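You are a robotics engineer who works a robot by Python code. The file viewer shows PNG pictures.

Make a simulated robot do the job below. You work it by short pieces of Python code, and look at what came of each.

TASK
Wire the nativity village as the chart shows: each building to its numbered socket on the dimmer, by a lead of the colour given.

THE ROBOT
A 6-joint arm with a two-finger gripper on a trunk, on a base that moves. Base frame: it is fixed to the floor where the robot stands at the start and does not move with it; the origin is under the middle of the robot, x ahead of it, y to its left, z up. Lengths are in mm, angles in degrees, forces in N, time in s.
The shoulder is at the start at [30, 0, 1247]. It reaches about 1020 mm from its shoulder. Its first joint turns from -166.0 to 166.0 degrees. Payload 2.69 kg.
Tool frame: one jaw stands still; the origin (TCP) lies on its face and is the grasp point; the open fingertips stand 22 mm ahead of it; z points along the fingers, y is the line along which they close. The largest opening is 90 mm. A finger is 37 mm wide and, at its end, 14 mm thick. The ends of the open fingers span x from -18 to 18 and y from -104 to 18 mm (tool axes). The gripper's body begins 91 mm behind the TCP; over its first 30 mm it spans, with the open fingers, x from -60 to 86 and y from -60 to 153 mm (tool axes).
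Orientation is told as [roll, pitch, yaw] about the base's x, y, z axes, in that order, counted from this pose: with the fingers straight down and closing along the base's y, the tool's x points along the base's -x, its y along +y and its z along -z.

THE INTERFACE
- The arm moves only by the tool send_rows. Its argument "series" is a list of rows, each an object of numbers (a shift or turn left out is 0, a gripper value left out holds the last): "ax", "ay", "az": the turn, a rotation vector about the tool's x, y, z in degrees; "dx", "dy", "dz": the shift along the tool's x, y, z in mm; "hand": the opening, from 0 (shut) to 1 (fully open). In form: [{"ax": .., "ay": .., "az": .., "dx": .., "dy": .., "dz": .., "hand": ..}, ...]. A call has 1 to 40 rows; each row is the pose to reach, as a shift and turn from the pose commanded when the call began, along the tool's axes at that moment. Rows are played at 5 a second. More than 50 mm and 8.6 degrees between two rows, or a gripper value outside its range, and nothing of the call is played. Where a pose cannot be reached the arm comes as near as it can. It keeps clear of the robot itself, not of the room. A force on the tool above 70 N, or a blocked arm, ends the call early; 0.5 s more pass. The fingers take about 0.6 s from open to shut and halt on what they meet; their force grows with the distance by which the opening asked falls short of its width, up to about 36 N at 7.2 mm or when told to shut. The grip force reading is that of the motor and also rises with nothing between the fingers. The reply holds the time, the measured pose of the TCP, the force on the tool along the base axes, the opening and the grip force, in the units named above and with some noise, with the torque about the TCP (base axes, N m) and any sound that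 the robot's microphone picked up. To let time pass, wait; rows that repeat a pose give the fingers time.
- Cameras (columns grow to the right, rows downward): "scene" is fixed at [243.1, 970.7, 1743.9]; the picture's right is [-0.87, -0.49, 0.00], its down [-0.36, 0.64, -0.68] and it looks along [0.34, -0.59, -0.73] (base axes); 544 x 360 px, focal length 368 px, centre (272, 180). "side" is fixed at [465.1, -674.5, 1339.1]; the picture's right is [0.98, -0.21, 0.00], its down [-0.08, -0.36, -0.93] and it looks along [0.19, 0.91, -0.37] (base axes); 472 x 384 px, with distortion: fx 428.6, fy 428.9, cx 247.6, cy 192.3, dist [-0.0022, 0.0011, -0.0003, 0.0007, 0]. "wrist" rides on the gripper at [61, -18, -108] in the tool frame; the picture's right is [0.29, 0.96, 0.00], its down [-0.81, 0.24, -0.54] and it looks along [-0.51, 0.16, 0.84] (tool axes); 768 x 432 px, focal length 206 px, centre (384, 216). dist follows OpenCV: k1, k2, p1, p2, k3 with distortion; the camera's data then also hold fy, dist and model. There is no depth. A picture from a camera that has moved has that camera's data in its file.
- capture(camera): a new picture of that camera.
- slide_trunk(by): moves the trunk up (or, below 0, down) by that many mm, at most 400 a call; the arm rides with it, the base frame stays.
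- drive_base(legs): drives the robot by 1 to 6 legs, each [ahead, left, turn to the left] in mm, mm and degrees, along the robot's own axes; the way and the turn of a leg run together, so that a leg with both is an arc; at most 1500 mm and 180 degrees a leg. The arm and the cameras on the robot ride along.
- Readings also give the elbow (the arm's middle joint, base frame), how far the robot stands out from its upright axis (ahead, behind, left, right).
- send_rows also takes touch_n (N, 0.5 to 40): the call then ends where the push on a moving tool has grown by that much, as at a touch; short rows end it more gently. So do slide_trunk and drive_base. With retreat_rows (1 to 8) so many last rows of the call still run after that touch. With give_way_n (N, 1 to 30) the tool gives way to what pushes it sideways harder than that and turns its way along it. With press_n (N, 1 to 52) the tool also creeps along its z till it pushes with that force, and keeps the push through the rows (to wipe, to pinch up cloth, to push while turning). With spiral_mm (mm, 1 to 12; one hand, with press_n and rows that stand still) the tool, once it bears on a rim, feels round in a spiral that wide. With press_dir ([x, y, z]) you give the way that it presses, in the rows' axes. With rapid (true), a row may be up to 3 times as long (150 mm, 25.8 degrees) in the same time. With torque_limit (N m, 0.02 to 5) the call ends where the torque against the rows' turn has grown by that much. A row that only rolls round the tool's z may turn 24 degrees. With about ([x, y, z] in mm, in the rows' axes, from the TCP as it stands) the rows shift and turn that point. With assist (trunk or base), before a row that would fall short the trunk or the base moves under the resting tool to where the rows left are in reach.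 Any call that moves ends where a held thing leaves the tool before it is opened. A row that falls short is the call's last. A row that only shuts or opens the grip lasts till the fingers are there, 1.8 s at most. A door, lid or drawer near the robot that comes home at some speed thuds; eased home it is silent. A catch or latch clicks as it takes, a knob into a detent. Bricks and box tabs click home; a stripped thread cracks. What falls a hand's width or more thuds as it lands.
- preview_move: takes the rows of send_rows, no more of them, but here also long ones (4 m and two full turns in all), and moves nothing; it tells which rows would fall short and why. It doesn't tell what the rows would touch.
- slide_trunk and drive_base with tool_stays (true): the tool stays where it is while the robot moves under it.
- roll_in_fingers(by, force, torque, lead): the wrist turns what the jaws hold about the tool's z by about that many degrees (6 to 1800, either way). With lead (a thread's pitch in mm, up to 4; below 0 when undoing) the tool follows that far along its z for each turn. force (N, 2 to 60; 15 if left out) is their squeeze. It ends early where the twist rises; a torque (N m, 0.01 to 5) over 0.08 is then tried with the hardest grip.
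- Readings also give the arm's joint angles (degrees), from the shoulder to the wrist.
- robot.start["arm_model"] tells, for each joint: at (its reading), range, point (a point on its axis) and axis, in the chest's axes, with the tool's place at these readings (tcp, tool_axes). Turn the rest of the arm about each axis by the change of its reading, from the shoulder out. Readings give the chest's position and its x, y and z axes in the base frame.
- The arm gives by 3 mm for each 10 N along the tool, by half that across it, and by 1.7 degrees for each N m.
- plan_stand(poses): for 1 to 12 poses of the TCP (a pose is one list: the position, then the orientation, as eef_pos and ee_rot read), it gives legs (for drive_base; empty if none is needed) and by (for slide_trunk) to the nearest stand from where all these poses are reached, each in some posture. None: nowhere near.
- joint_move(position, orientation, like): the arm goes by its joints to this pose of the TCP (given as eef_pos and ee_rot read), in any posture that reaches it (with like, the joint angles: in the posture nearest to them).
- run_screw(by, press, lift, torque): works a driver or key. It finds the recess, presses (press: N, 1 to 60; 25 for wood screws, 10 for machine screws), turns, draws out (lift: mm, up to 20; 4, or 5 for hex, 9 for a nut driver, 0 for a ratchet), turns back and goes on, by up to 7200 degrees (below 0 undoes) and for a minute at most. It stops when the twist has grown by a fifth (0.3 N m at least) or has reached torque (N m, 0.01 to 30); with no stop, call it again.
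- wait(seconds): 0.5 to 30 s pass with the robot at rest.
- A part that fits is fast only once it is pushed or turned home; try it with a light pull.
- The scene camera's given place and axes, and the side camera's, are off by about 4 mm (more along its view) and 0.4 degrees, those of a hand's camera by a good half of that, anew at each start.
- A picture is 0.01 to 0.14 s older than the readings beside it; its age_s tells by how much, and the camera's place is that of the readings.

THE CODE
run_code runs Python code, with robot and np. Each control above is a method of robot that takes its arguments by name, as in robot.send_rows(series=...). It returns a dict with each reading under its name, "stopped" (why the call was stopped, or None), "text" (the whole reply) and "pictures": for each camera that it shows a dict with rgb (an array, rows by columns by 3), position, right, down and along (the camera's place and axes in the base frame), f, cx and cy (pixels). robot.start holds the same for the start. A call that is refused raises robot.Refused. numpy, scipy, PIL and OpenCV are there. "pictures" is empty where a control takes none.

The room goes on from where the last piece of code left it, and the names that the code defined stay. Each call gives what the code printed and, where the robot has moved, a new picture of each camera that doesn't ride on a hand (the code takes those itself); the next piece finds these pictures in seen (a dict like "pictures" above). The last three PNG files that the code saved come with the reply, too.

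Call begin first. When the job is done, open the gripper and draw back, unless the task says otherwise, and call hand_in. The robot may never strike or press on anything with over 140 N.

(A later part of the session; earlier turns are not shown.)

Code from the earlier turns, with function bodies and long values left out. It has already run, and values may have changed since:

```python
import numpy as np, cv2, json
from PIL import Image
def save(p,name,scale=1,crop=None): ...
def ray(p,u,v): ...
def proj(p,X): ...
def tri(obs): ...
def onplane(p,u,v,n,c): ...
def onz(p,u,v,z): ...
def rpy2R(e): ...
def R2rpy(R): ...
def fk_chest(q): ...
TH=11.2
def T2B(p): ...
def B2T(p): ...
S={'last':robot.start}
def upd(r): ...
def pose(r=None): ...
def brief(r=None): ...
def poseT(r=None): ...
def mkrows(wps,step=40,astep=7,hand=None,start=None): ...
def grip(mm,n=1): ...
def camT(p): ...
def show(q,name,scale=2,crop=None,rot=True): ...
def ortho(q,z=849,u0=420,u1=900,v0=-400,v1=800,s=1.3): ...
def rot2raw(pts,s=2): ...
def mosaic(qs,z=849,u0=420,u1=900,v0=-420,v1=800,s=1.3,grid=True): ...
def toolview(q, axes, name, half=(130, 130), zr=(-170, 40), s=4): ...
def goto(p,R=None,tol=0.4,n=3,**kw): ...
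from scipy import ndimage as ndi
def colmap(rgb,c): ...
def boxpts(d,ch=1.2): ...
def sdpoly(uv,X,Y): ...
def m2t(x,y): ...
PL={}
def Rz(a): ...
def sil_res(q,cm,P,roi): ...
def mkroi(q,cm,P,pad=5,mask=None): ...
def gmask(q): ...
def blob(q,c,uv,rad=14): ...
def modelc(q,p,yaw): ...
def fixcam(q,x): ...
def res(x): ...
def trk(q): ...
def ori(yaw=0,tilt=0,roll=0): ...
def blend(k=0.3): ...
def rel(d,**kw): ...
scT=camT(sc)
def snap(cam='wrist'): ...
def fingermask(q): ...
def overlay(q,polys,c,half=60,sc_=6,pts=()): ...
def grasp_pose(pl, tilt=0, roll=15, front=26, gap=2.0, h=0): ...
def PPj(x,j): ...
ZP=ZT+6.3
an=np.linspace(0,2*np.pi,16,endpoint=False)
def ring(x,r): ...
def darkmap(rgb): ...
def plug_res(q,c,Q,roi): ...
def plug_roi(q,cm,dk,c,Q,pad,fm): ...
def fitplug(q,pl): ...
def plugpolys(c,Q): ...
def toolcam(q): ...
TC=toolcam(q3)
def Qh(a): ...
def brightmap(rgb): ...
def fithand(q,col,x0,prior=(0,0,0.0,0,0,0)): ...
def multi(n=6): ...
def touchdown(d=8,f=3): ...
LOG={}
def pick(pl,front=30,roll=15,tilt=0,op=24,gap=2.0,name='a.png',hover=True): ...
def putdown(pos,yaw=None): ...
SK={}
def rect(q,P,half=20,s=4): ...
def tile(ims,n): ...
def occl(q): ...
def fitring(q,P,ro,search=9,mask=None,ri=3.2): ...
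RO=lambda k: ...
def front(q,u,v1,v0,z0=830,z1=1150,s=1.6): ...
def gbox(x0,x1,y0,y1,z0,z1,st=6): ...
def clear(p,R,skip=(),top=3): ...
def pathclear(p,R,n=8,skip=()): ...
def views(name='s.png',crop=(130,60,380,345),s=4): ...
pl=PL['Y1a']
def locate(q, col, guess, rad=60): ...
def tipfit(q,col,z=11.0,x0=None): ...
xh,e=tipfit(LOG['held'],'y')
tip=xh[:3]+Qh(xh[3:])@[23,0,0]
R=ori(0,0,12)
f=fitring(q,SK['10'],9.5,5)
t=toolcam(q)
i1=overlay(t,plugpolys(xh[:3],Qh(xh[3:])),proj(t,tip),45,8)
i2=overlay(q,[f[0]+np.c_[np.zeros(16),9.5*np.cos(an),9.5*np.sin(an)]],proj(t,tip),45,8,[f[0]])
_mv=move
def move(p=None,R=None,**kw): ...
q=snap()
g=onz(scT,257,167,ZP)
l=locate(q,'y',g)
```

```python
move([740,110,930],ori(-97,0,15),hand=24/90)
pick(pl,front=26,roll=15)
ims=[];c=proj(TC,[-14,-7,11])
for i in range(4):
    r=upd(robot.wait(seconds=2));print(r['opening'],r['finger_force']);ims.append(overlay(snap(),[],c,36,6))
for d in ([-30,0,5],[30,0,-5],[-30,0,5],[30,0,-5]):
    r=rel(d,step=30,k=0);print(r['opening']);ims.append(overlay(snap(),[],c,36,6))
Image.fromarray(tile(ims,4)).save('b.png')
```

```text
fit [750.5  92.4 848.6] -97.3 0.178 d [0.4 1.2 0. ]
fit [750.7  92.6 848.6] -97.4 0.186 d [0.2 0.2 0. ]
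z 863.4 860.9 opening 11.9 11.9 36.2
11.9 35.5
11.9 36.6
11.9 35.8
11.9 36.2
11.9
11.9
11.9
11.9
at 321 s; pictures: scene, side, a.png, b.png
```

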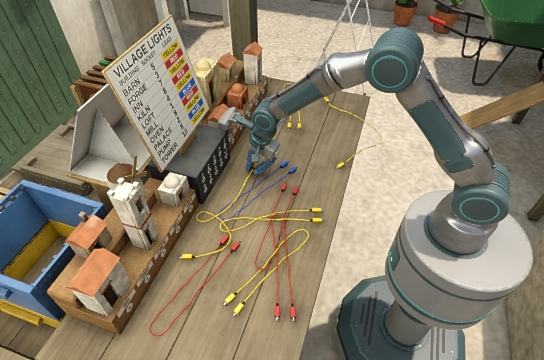

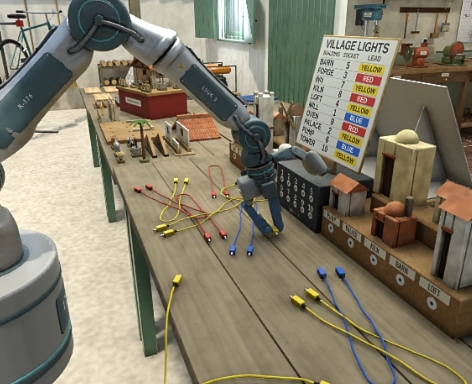

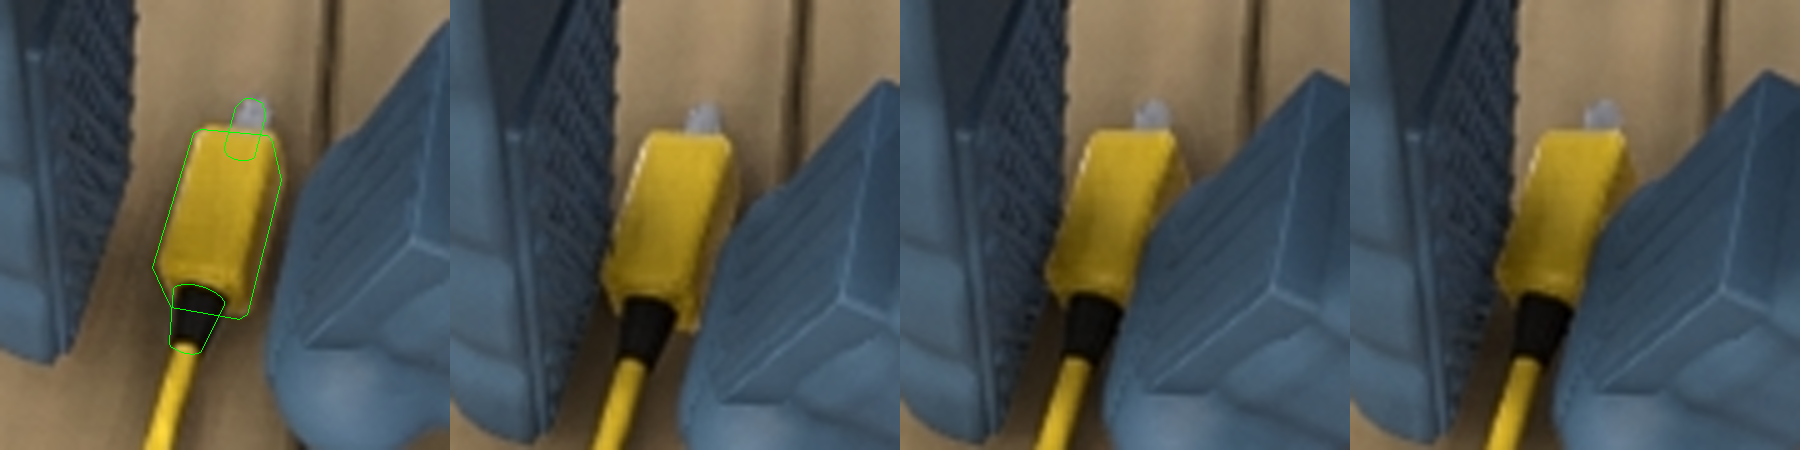

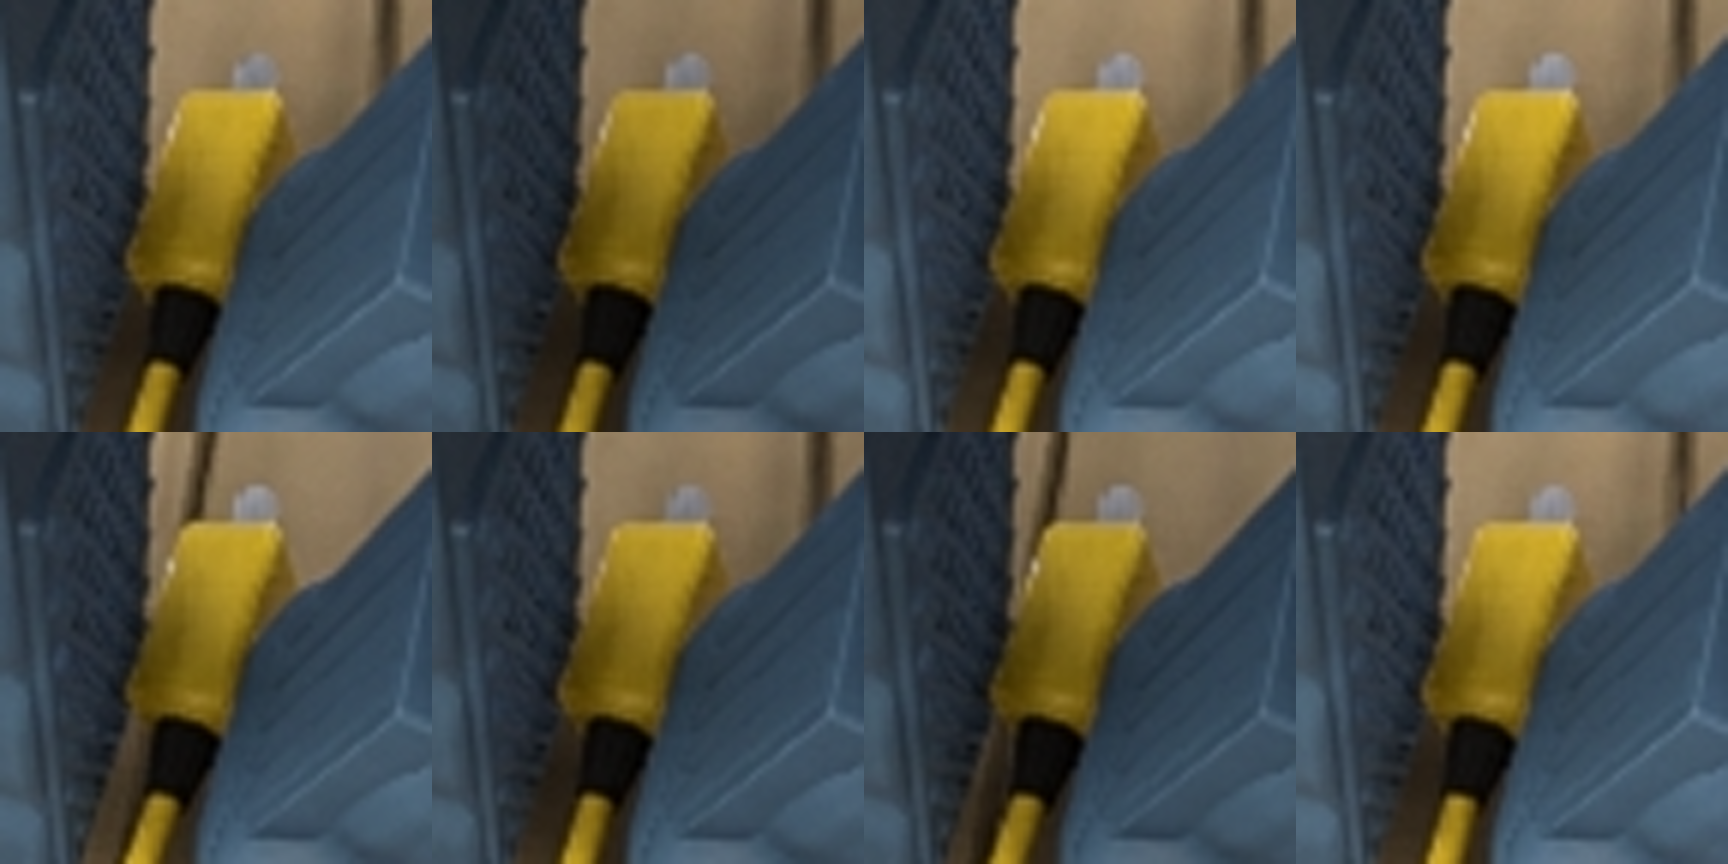

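```python
move([745,107,885],step=15);move([760,107,888],ori(0,0,12),astep=6);print(S['last']['opening'])
q=snap();xh,e=tipfit(q,'y',10.5,[-14,-7.7,10.5,0,0,-15]);print(xh,e)
tip=xh[:3]+Qh(xh[3:])@[23,0,0];print(tip)
R=ori(0,0,12);move(SK['10']+[-14,1,1]-R@tip,R,step=15);brief()
def ringpoly(P,r): return P+np.c_[np.zeros(16),r*np.cos(an),r*np.sin(an)]
q=snap();f=fitring(q,SK['10'],9.5,5);print(f, q['tcp']+q['R']@tip)
t=toolcam(q)
i1=overlay(t,plugpolys(xh[:3],Qh(xh[3:])),proj(t,tip),45,8)
i2=overlay(q,[ringpoly(f[0],9.5)],proj(t,tip),45,8,[f[0]])
Image.fromarray(np.hstack([i1,i2])).save('b.png')
```

```text
11.9
[-14.9  -7.2  10.5   0.2  -0.4 -14.1] 0.13931682610740018
[-37.9  -7.1  10.3]
t 327.9 T [806.4 104.9 889.8] rpyT [12.   0.  -0.3] F [ 0.6 -0.   0.4] open 11.9 35.3 q [ 10.1  52.    0.   65.9  13.1  64.6 -15.5] stop None
(array([857.7, 100.3, 878.3]), np.float64(0.9189679826047126), np.float64(1.0)) [844.   99.6 878.1]
at 328 s; pictures: scene, side, b.png
```

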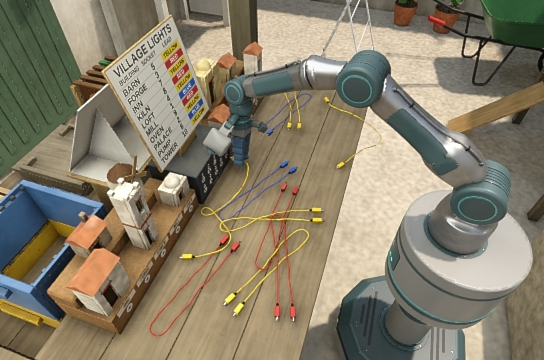

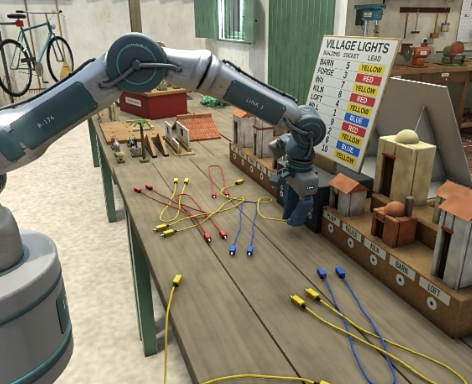

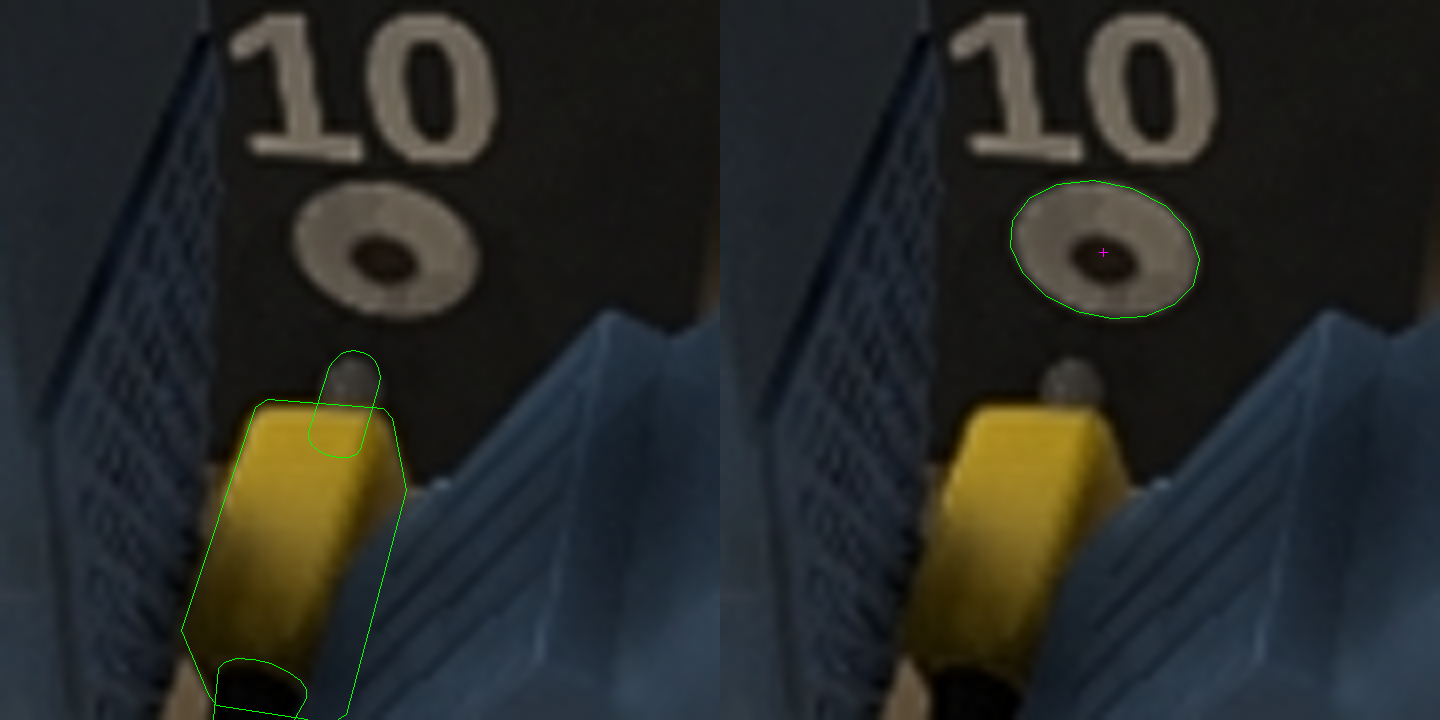

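```python
d=f[0]-(q['tcp']+q['R']@tip);rel([6,d[1],d[2]-0.3],k=0)
r=rel([18,0,0],step=1,touch_n=3,k=0);brief();print(r['text'].split('chest axes')[1])
def look(k,tip,xh=None):
    q=snap();t=toolcam(q);m=occl(q)
    if xh is not None:
        Y,X=np.mgrid[0:432,0:768]+0.5
        c=proj(t,tip).astype(int);sl=np.s_[c[1]-70:c[1]+40,c[0]-60:c[0]+60]
        for P in plugpolys(xh[:3],Qh(xh[3:])): m[sl]&=sdpoly(proj(t,P),X[sl],Y[sl])>2
    f=fitring(q,SK[k],RO(k),4,m);tp=q['tcp']+q['R']@tip
    im=overlay(q,[ringpoly(f[0],RO(k))] if f else [],proj(t,tip),36,8,[tp]+([f[0]] if f else []))
    return (f[0]-tp if f else None),im,f,q
d,im,f,q=look('10',tip,xh);print(d,f);Image.fromarray(im).save('a.png')
```

```text
t 331.0 T [819.3 106.1 890.4] rpyT [12.  -0.2 -0.3] F [1.  0.  1.4] open 11.5 36.1 q [  9.8  54.1   0.   61.7  12.9  66.4 -14.7] stop stopped in row 10: the force on the tool changed by as much as was asked; the commanded pose now lies on the row's line, as far along as the tool got
: [[0.98, 0.199, -0.004], [-0.199, 0.98, 0.0007], [0.0041, 0.0001, 1.0]]
stopped in row 10: the force on the tool changed by as much as was asked; the commanded pose now lies on the row's line, as far along as the tool got
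[ 0.4 -0.1 -0.9] (array([857.7, 100.4, 877.8]), np.float64(0.9209973968539775), np.float64(0.6646171045276691))
at 331 s; pictures: scene, side, a.png
```

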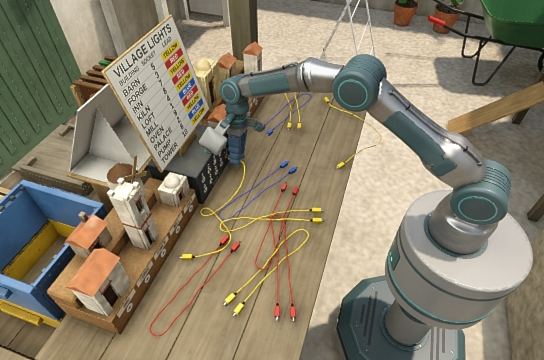

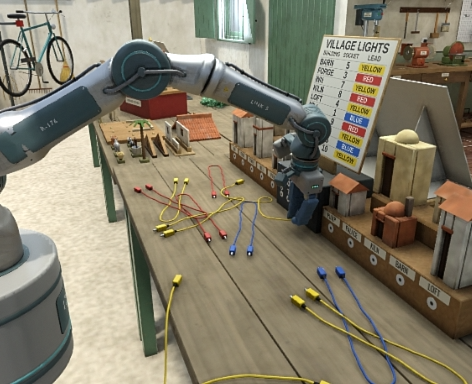

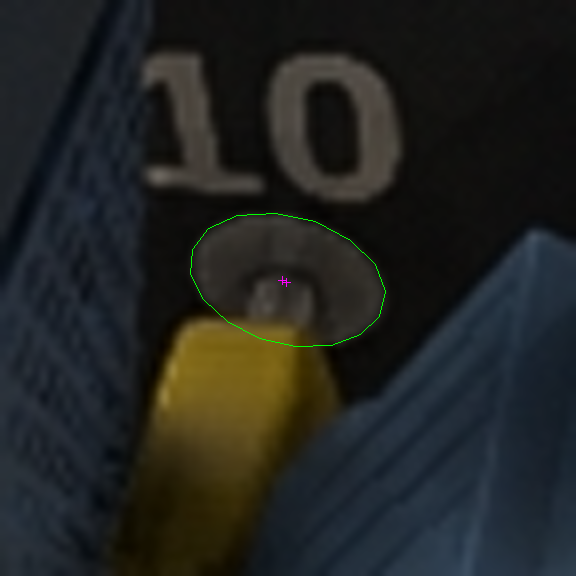

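```python
ims=[]
for i in range(5):
    r=rel([1,0,0],k=0,rep=1);d,im,f,q=look('10',tip,xh);ims.append(im)
    print(i,S['cmd'][0],poseT()[0],'F',B2T(r['force']),'T',B2T(r['torque'])*1000,r['opening'],d,r['text'].split('chest axes')[1].split('\n')[1:])
    if abs(B2T(r['force'])[0])>10 or r['opening']<10.8: break
Image.fromarray(tile(ims,3)).save('a.png')
```

```text
0 [820.3 106.1 890.4] [819.4 106.1 890.5] F [-2.  -0.2  1.9] T [   4.   -31.4 -100. ] 11.5 [-0.1 -0.2 -0.5] []
1 [821.3 106.1 890.4] [820.7 106.5 889.4] F [-2.6  0.3  2.4] T [  5.8  29.4 -20. ] 11.5 [-1.1 -0.1 -0.1] []
2 [822.3 106.1 890.4] [821.  106.6 889.5] F [-4.9  0.   1.8] T [  3.8  70.6 -60. ] 11.5 [-1.6 -0.6  0.9] []
3 [823.3 106.1 890.4] [821.2 107.3 889.7] F [-5.4  0.   1.2] T [  9.8  -1.9 -30. ] 11.5 [ -2.4 -17.   29.1] []
4 [824.3 106.1 890.4] [821.2 107.3 889.7] F [-6.1  0.4  2.3] T [-23.5 -15.7 -30. ] 11.5 [ -1.9 -11.8  14. ] []
at 334 s; pictures: scene, side, a.png
```

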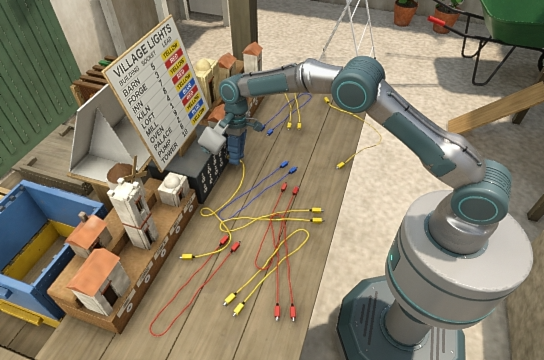

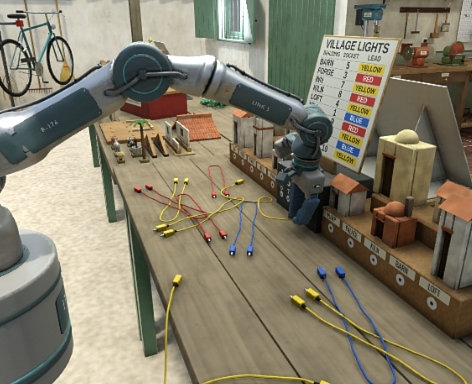

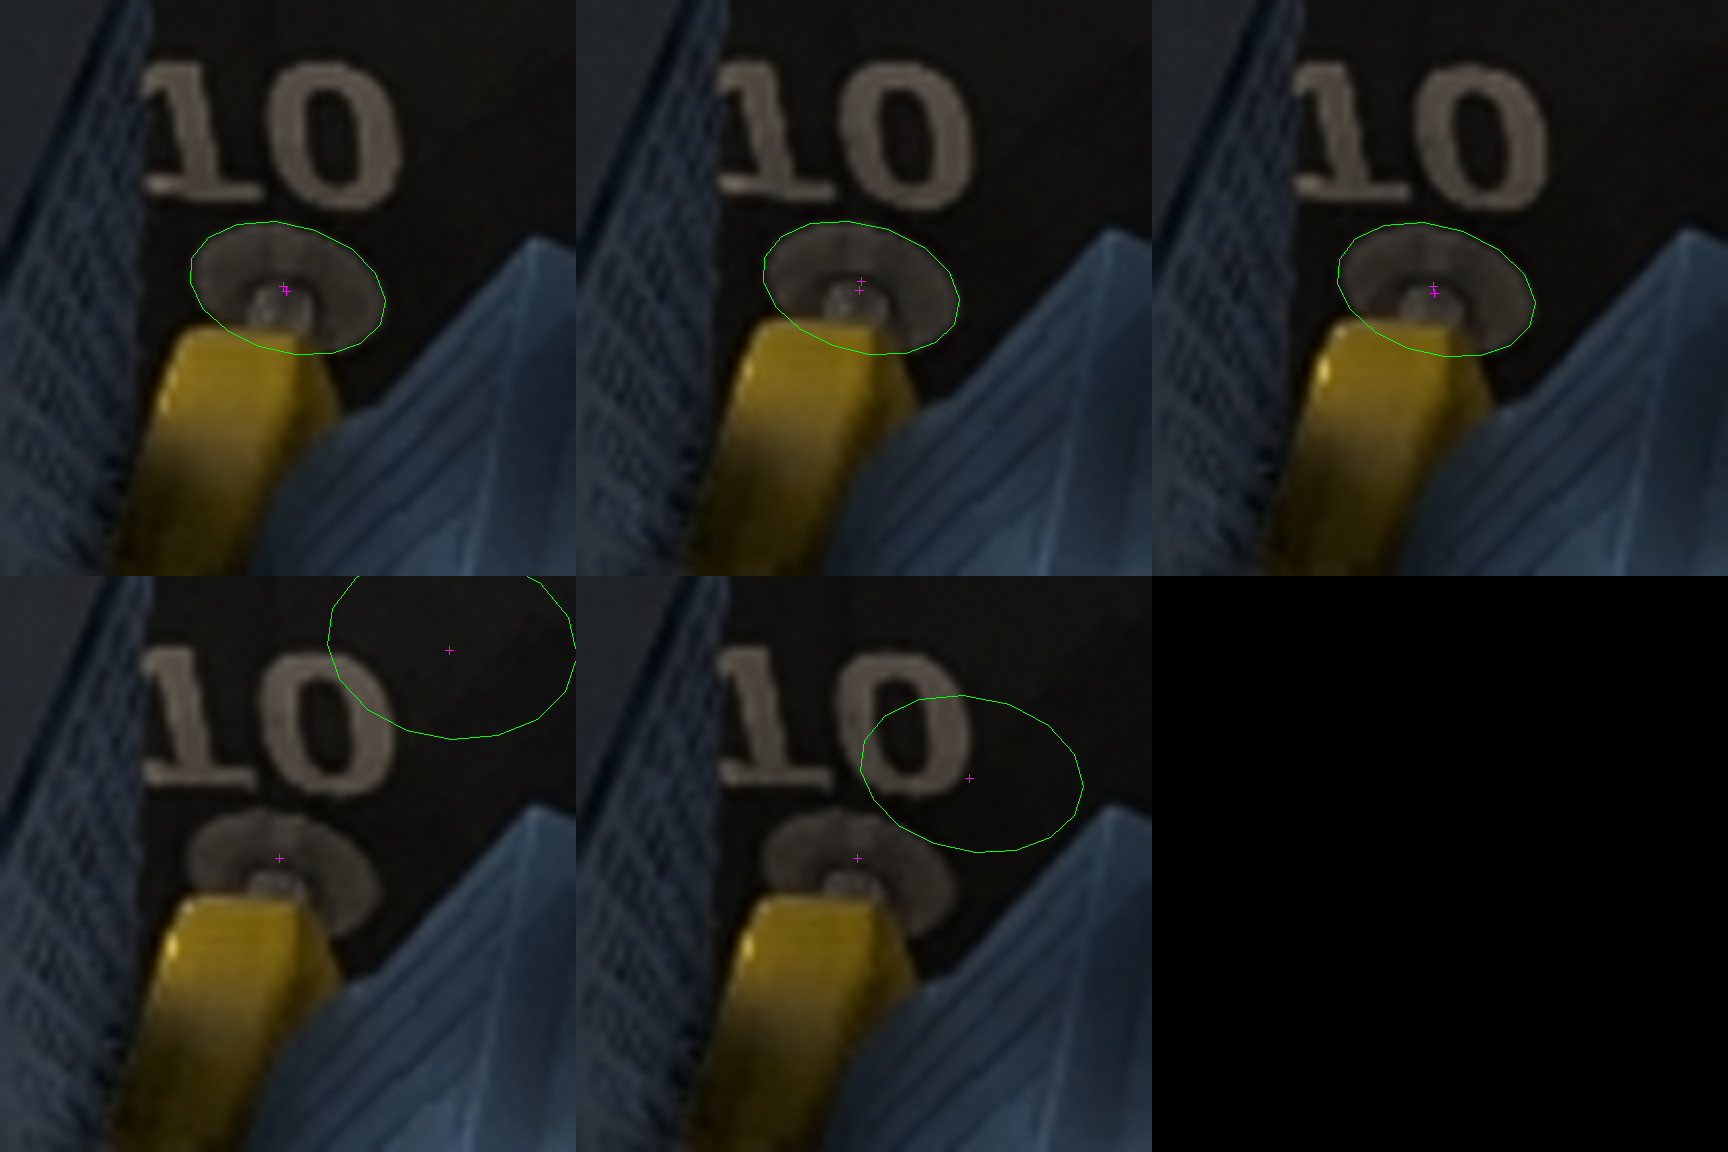

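```python
def extra(r): return [l for l in r['text'].split('chest axes')[1].split('\n')[1:]]
def bright(im,g=0.6): return (255*(im/255.)**g).astype(np.uint8)
ims=[]
for i in range(12):
    r=rel([1.5,0,0.4 if i==0 else 0],k=0,rep=1);q=snap();ims.append(bright(overlay(q,[],proj(TC,tip),36,5)))
    print(i,S['cmd'][0],poseT()[0],'F',B2T(r['force']),r['opening'],extra(r))
    if abs(B2T(r['force'])[0])>20 or r['opening']<10.5: break
Image.fromarray(tile(ims,4)).save('a.png')
```

```text
0 [825.8 106.1 890.8] [822.5 106.3 891.1] F [-8.9 -0.1  1.3] 11.5 []
1 [827.3 106.1 890.8] [824.9 104.9 890.1] F [-11.9  -0.8   3. ] 11.5 []
2 [828.8 106.1 890.8] [825.5 104.5 890.9] F [-8.5 -0.9  3.5] 11.5 []
3 [830.3 106.1 890.8] [827.2 106.4 890. ] F [-10.1  -1.1   2.5] 11.5 ['heard: snap']
4 [831.8 106.1 890.8] [827.4 106.3 890.2] F [-14.5  -1.4   2.8] 11.5 []
Traceback (most recent call last):
  File "code38", line 6, in <module>
    r=rel([1.5,0,0.4 if i==0 else 0],k=0,rep=1);q=snap();ims.append(bright(overlay(q,[],proj(TC,tip),36,5)))
  File "code13", line 21, in rel
    def rel(d,**kw): return move(S['cmd'][0]+d,**kw)
                            ~~~~^^^^^^^^^^^^^^^^^^^^
  File "code33", line 5, in move
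    r=_mv(p,R,**kw)
  File "code29", line 11, in move
    if c[0]<margin: raise RuntimeError('clearance %s at %s'%(c,p))
                    ^^^^^^^^^^^^^^^^^^^^^^^^^^^^^^^^^^^^^^^^^^^^^^
RuntimeError: clearance (1.4, 'mov', 'dimmer') at [833.3 106.1 890.8]
at 336 s; pictures: scene, side
```

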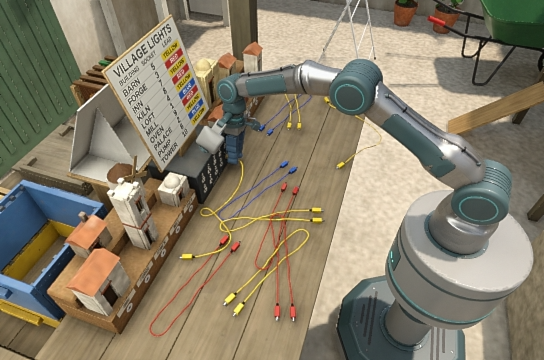

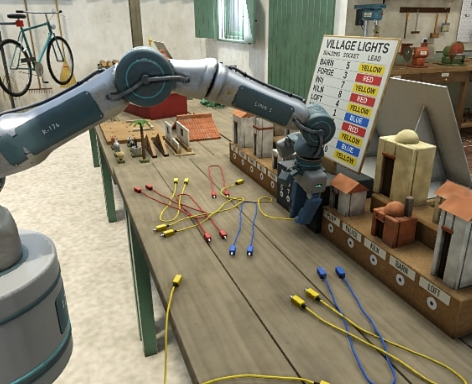

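```python
for d in (1.5,1,-3,-2,-1.5,-1,-1):
    r=rel([d,0,0],k=0,rep=1,margin=None);q=snap();ims.append(bright(overlay(q,[],proj(TC,tip),36,5)))
    print(d,S['cmd'][0],poseT()[0],'F',B2T(r['force']),r['opening'],extra(r))
    if B2T(r['force'])[0]>3: break
Image.fromarray(tile(ims,4)).save('a.png')
```

```text
1.5 [833.3 106.1 890.8] [827.7 106.1 890.4] F [-21.1  -0.9   3.4] 11.5 []
1 [834.3 106.1 890.8] [827.4 104.9 891.4] F [-25.7  -1.3   6.7] 11.5 []
-3 [831.3 106.1 890.8] [827.3 104.8 891.2] F [-16.5  -1.9   6. ] 11.5 []
-2 [829.3 106.1 890.8] [827.2 104.7 891. ] F [-9.1 -2.8  4.3] 11.5 []
-1.5 [827.8 106.1 890.8] [827.1 104.8 890.9] F [-5.5 -3.4  4.6] 11.5 []
-1 [826.8 106.1 890.8] [826.5 105.  889.7] F [-2.5 -2.5  4.3] 11.5 []
-1 [825.8 106.1 890.8] [826.5 105.  889.6] F [ 1.4 -2.4  3.1] 11.5 []
at 340 s; pictures: scene, side, a.png
```

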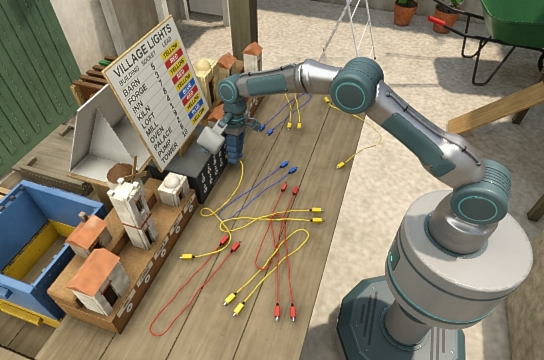

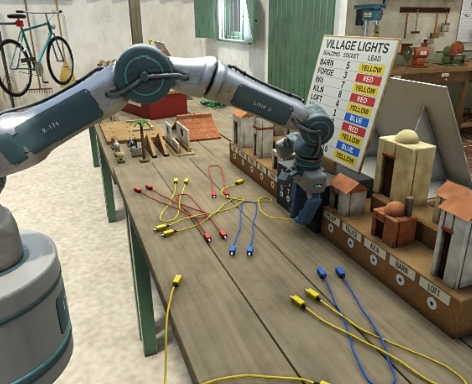

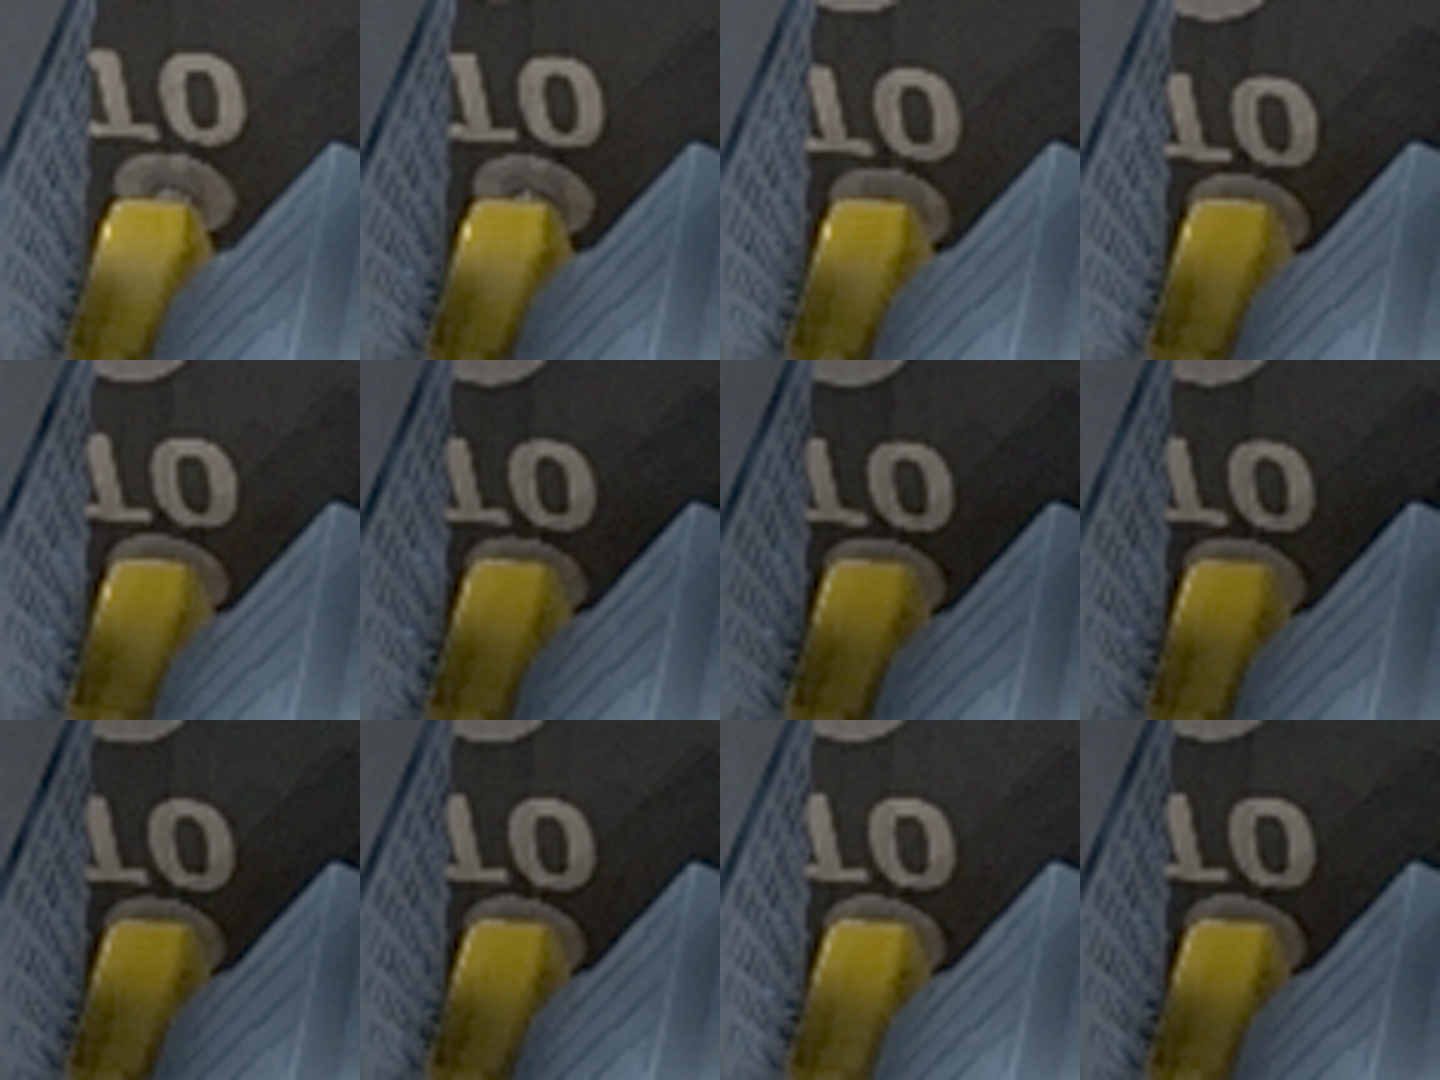

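```python
for d in (-1,-0.7):
    r=rel([d,0,0.5],k=0,rep=1,margin=None);print(poseT()[0],'F',B2T(r['force']),r['opening'],extra(r))
    if B2T(r['force'])[0]>3: break
rel([1,0,0],k=0,margin=None)
r=grip(19);print(B2T(r['force']),extra(r));rel([0,2,0],k=0);r=rel([-3,0,30],step=10,k=0);print(B2T(r['force']),extra(r))
rel([-10,0,15],hand=50/90);q=snap();i1=bright(overlay(q,[],proj(q,SK['10']-[20,0,0]),70,5))
q=snap('side');c=proj(q,SK['10']).astype(int);i2=cv2.resize(q['rgb'][c[1]-35:c[1]+35,c[0]-45:c[0]+25],(700,700),interpolation=cv2.INTER_CUBIC)
Image.fromarray(np.hstack([i1,i2])).save('a.png')
```

```text
[826.4 105.  889.6] F [ 5.8 -3.5  0.1] 11.5 []
[-1.   1.2  0.5] []
[-0.8  1.1 -0.3] []
at 345 s; pictures: scene, side, a.png
```

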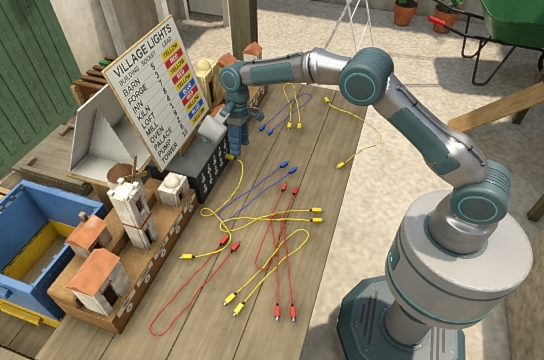

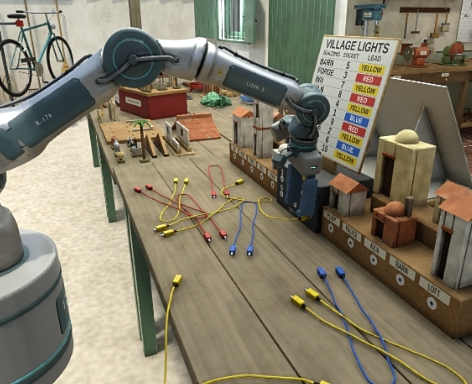

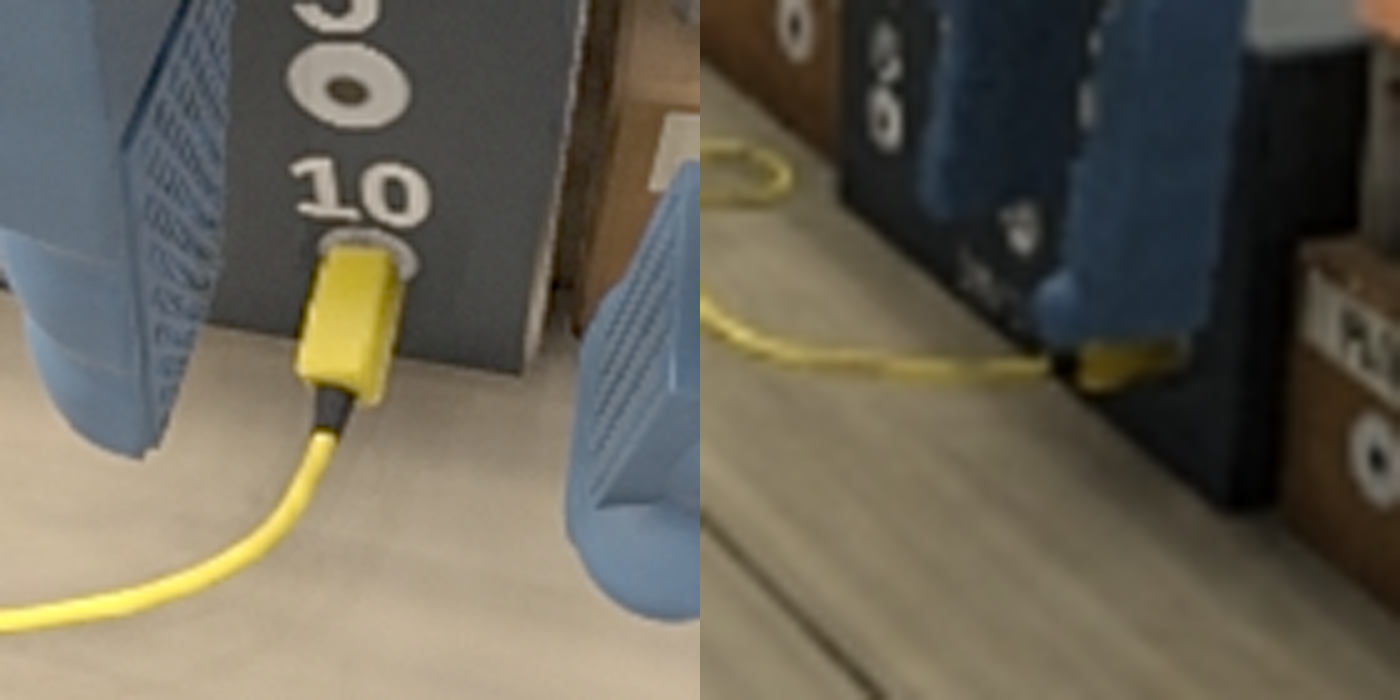

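```python
DONE={'10':'Y1a'}
def fitring(q,P,ro,search=9,mask=None,ri=3.2):
    mask=occl(q) if mask is None else mask
    im,V,Z,uv=rect(q,P,ro+search+4,2)
    g=im[...,2].astype(float);ok=cv2.remap(mask.astype(np.uint8),uv[...,0]-0.5,uv[...,1]-0.5,cv2.INTER_NEAREST)>0
    def model(c,w=1.6):
        r=np.hypot(V-c[0],Z-c[1]);r2=np.hypot(V-c[0],Z-c[1]+0.6);return np.clip(0.5+(ro-r)/w,0,1)*np.clip(0.5+(r2-ri)/w,0,1),r
    def score(c,k=None):
        m,r=model(c);k=ok&(r<ro+2.2) if k is None else k
        if k.sum()<0.3*np.pi*(ro+2.2)**2*4: return -1
        return np.corrcoef(m[k],g[k])[0,1]
    G=np.arange(-search,search+.1,1.0);best=max((score((a,b)),a,b) for a in G for b in G)
    if best[0]<0: return None
    m,r=model(best[1:]);k=ok&(r<ro+2.2);vis=k.sum()/(r<ro+2.2).sum()
    G=np.arange(-0.9,0.91,0.15);best=max((score((best[1]+a,best[2]+b),k),best[1]+a,best[2]+b) for a in G for b in G)
    return np.array(P)+[0,best[1],best[2]],best[0],vis
def look(k,H,search=5):
    q=snap();t=toolcam(q);m=occl(q);tip=H['tip'];xh=H['x']
    Y,X=np.mgrid[0:432,0:768]+0.5
    c=proj(t,tip).astype(int);sl=np.s_[c[1]-70:c[1]+40,c[0]-60:c[0]+60]
    for P in plugpolys(xh[:3],Qh(xh[3:])): m[sl]&=sdpoly(proj(t,P),X[sl],Y[sl])>1.5
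    f=fitring(q,SK[k],RO(k),search,m);tp=q['tcp']+q['R']@tip
    im=bright(overlay(t,plugpolys(xh[:3],Qh(xh[3:]))+([(ringpoly(f[0],RO(k))-q['tcp'])@q['R']] if f else []),proj(t,tip),45,5),0.7)
    return (f[0]-tp if f else None),im,f,q
def held(col,z=10.5):
    q=snap();x,e=tipfit(q,col,z,[-15,-7.3,z,0,0,-15]);tip=x[:3]+Qh(x[3:])@[23,0,0]
    print('in hand',x,round(e,3),'tip',tip,'opening',S['last']['opening'])
    assert 9<S['last']['opening']<14
    return dict(x=x,tip=tip,col=col)
def FT(r): return B2T(r['force'])
def home_clear(k,H,R): return clear(SK[k]+[8,0,0]-R@H['tip'],R,('fix','mov'),2)
def approach(k,H,R,name='b.png'):
    print('clear at home',home_clear(k,H,R));ims=[]
    move(SK[k]+[-40,0,3]-R@H['tip'],R,step=20,astep=6);move(SK[k]+[-13,0,0.5]-R@H['tip'],step=10,k=0.5)
    for i in range(3):
        d,im,f,q=look(k,H,8 if i==0 else 4);print('ring',f,'d',d)
        if f is None or f[1]<0.7: Image.fromarray(im).save(name);raise RuntimeError('ring not found')
        if i==0: ims.append(im)
        if i>0 and np.hypot(d[1],d[2])<0.7: break
        rel([d[0]-7,d[1],d[2]],k=0,rep=1)
    ims.append(im)
    r=rel([d[0]+2,d[1],d[2]],step=1,touch_n=3.5,k=0,margin=0);d,im,f,q=look(k,H,4);ims.append(im)
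    print('touch',r['stopped'] is not None,'d',d,f and round(f[1],2),'F',FT(r),'op',r['opening'])
    Image.fromarray(np.hstack(ims)).save(name)
    return d
def push(k,H,fmax=24,name='c.png'):
    snapped=False;ims=[];r=S['last'];o0=r['opening'];log=[]
    for i in range(22):
        F=FT(r);lat=np.clip(np.sign(F)*np.maximum(abs(F)-1.2,0)*0.15,-0.5,0.5)
        r=rel([1.3,lat[1],lat[2]],k=0,rep=1,margin=None);F=FT(r);p,R=poseT();dep=(p+R@H['tip']-SK[k])[0];ex=extra(r)
        log.append('%.1f:%.0f/%.0f/%.0f%s'%(dep,-F[0],F[1],F[2],' '+str(ex) if ex else ''))
        if any('snap' in e for e in ex): snapped=True
        if i%3==0: ims.append(bright(overlay(snap(),[],proj(TC,H['tip']),36,5)))
        if (snapped and -F[0]>16) or -F[0]>fmax or r['opening']<o0-1.5: break
    ims.append(bright(overlay(snap(),[],proj(TC,H['tip']),36,5)))
    print('push',' '.join(log),'op',r['opening'],'snapped',snapped)
    for i in range(8):
        F=FT(r)
        if F[0]>(3 if snapped else -4): break
        lat=np.clip(F*0.15,-0.5,0.5);r=rel([-max(0.7,min(3,(3.5-F[0])*0.22)),lat[1],lat[2]],k=0,rep=1,margin=None)
    p,R=poseT();print('pull',FT(r),'depth',round((p+R@H['tip']-SK[k])[0],1),extra(r))
    ims.append(bright(overlay(snap(),[],proj(TC,H['tip']),36,5)))
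    Image.fromarray(tile(ims,min(5,len(ims)))).save(name)
    return snapped and FT(r)[0]>2.5
def release(k,name='d.png',up=32):
    rel([1,0,0],k=0,margin=None);r=grip(18);R=S['cmd'][1];rel(R[:,1]*1.5+[-1,0,0],k=0,margin=None)
    r=rel(-R[:,2]*up+[-2,0,0],step=8,k=0,touch_n=8,margin=None)
    if r['stopped']: raise RuntimeError('touched on the way up '+str(FT(r)))
    rel([-20,0,10],margin=None,hand=45/90);q=snap();Image.fromarray(bright(overlay(q,[],proj(q,SK[k]-[20,0,0]),70,4),0.7)).save(name)
def station(v,u=140):
    b=B2T([*S['last']['robot x, y, heading'][:2],0]);h=S['last']['robot x, y, heading'][2]-TH
    d=Rz(-h)@(np.array([u,v,0])-b);r=upd(robot.drive_base(legs=[[float(d[0]),float(d[1]),0.]]));S['cmd']=poseT()
    print('base',B2T([*r['robot x, y, heading'][:2],0]),r['robot x, y, heading'][2],r['stopped']);brief()
move([660,200,1000],ori(0,0,0));station(330)
pl=PL['Y1b'];move([770,470,950],ori(0,0,10),hand=40/90);q=snap();l=locate(q,'y',pl['p']);print(l);pl['p'],pl['yaw']=l[0][:2]
for k in('OVEN','MILL','TOWER','FORGE','6'): print(k,SK[k],fitring(q,SK[k],RO(k),8))
show(q,'a.png')
```

```text
base [145.9 329.2   0. ] 11.3 None
t 348.4 T [ 714.8  350.7 1002.1] rpyT [0.  0.2 0.1] F [ 0.1 -0.5  0.2] open 49.6 0.1 q [-2.4 23.6  0.  97.9 -0.1 58.6  2.6] stop None
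[(array([812.8, 474.1, 848.6]), np.float64(18.810859719668983), np.float64(0.19766435622215459))]
OVEN [869.3 341.3 877. ] None
MILL [869.3 421.3 877. ] (array([869.3, 419.2, 875.5]), np.float64(0.975929483215151), np.float64(0.9273486430062631))
TOWER [869.3 501.3 877. ] (array([869.3, 500.3, 875.5]), np.float64(0.9466009201610052), np.float64(0.7444676409185804))
FORGE [869.3 581.3 877. ] None
6 [857.7 259.3 877.5] (array([857.7, 257.4, 878. ]), np.float64(0.9574126600333405), np.float64(1.0))
at 350 s; pictures: scene, side, a.png
```

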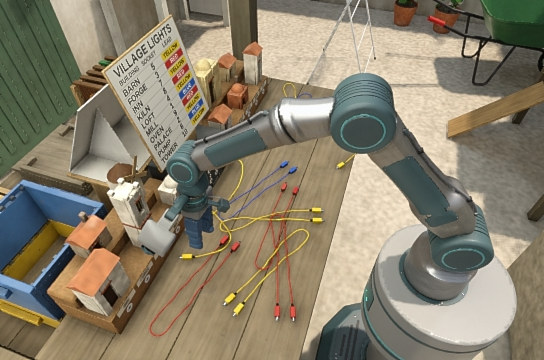

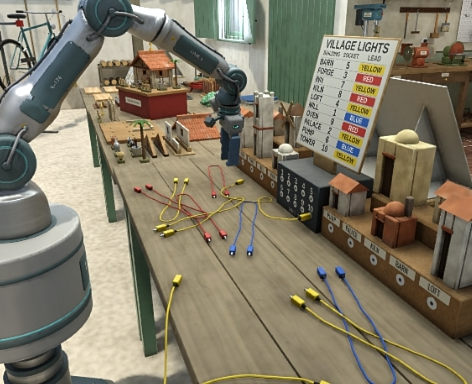

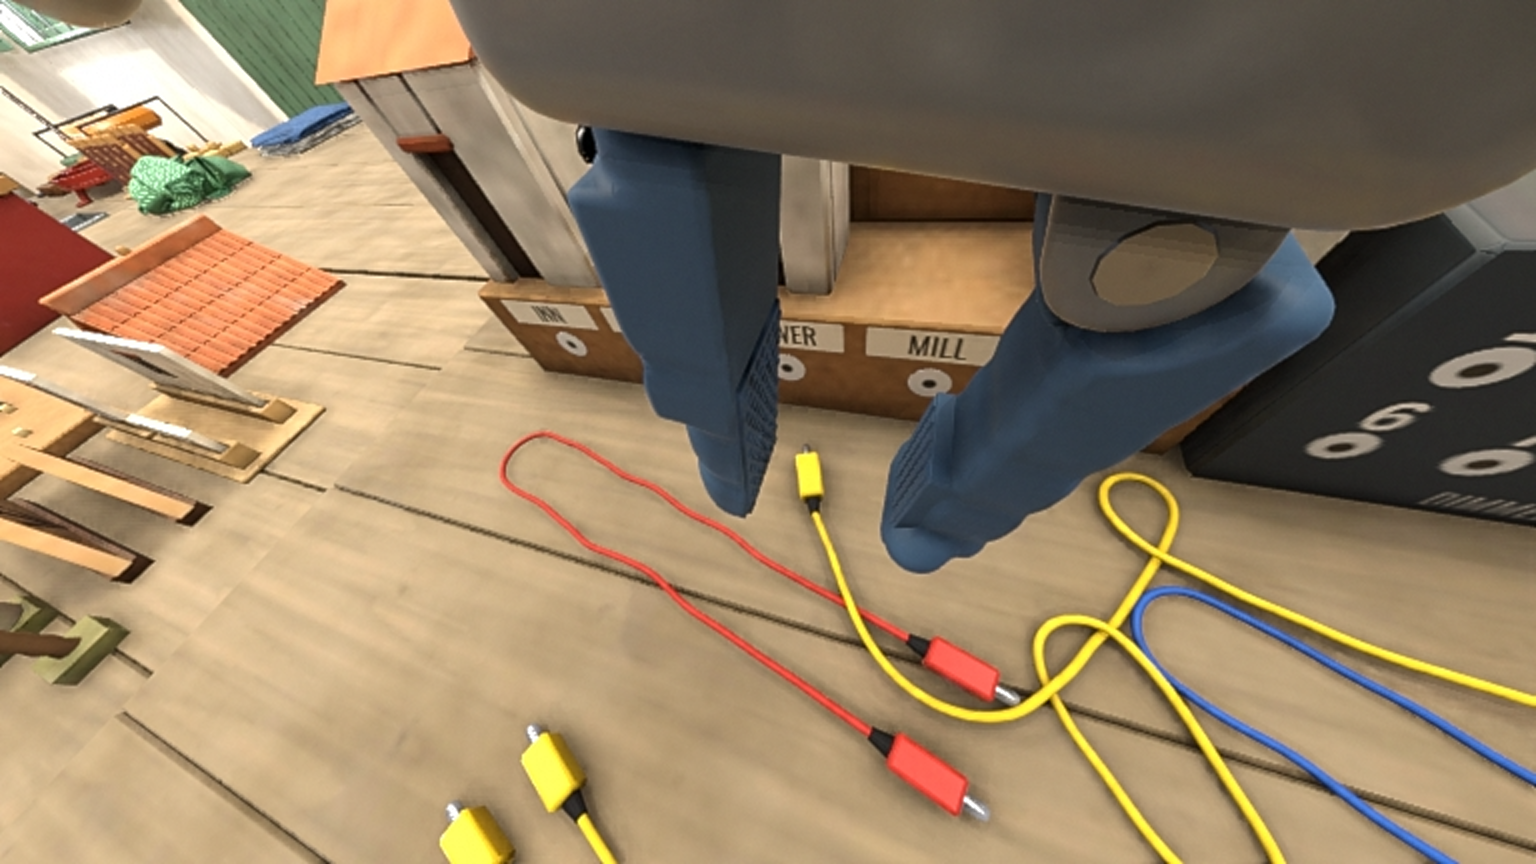

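```python
pick(pl,front=27)
H=held('y')
for tilt,yaw in ((0,0),(3,0),(4,0),(4,2),(5,1),(6,0)):
    print(tilt,yaw,[(ro,home_clear('TOWER',H,ori(yaw,tilt,ro))[0]) for ro in (10,15,20,25,30)])
```

```text
fit [814.2 475.9 848.6] 22.9 0.179 d [1.5 1.8 0. ]
fit [814.7 475.7 848.6] 19.9 0.191 d [ 0.5 -0.2  0. ]
z 864.9 862.0 opening 12.1 13.5 0.0
in hand [-12.6  -9.7  10.5   0.    0.  -15. ] 0.0 tip [-35.6  -9.7  10.5] opening 13.5
0 0 [(10, (-18.0, 'big', 'INN')), (15, (-10.6, 'big', 'INN')), (20, (-6.7, 'block', 'TOWER')), (25, (-6.7, 'block', 'TOWER')), (30, (-7.4, 'big', 'TOWER'))]
3 0 [(10, (-15.8, 'big', 'INN')), (15, (-8.4, 'big', 'INN')), (20, (-1.4, 'block', 'TOWER')), (25, (-1.4, 'block', 'TOWER')), (30, (-3.1, 'big', 'TOWER'))]
4 0 [(10, (-13.5, 'big', 'INN')), (15, (-6.1, 'big', 'INN')), (20, (0.4, 'block', 'TOWER')), (25, (0.4, 'block', 'TOWER')), (30, (-2.9, 'big', 'TOWER'))]
4 2 [(10, (-9.4, 'big', 'INN')), (15, (-4.7, 'big', 'INN')), (20, (-0.5, 'block', 'TOWER')), (25, (-0.5, 'block', 'TOWER')), (30, (-2.6, 'big', 'TOWER'))]
5 1 [(10, (-9.2, 'big', 'INN')), (15, (-4.5, 'big', 'INN')), (20, (1.8, 'block', 'TOWER')), (25, (1.7, 'block', 'TOWER')), (30, (-1.6, 'big', 'TOWER'))]
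6 0 [(10, (-8.9, 'big', 'INN')), (15, (-4.3, 'big', 'INN')), (20, (2.0, 'big', 'INN')), (25, (4.0, 'block', 'TOWER')), (30, (0.1, 'big', 'TOWER'))]
at 360 s; pictures: scene, side, a.png
```

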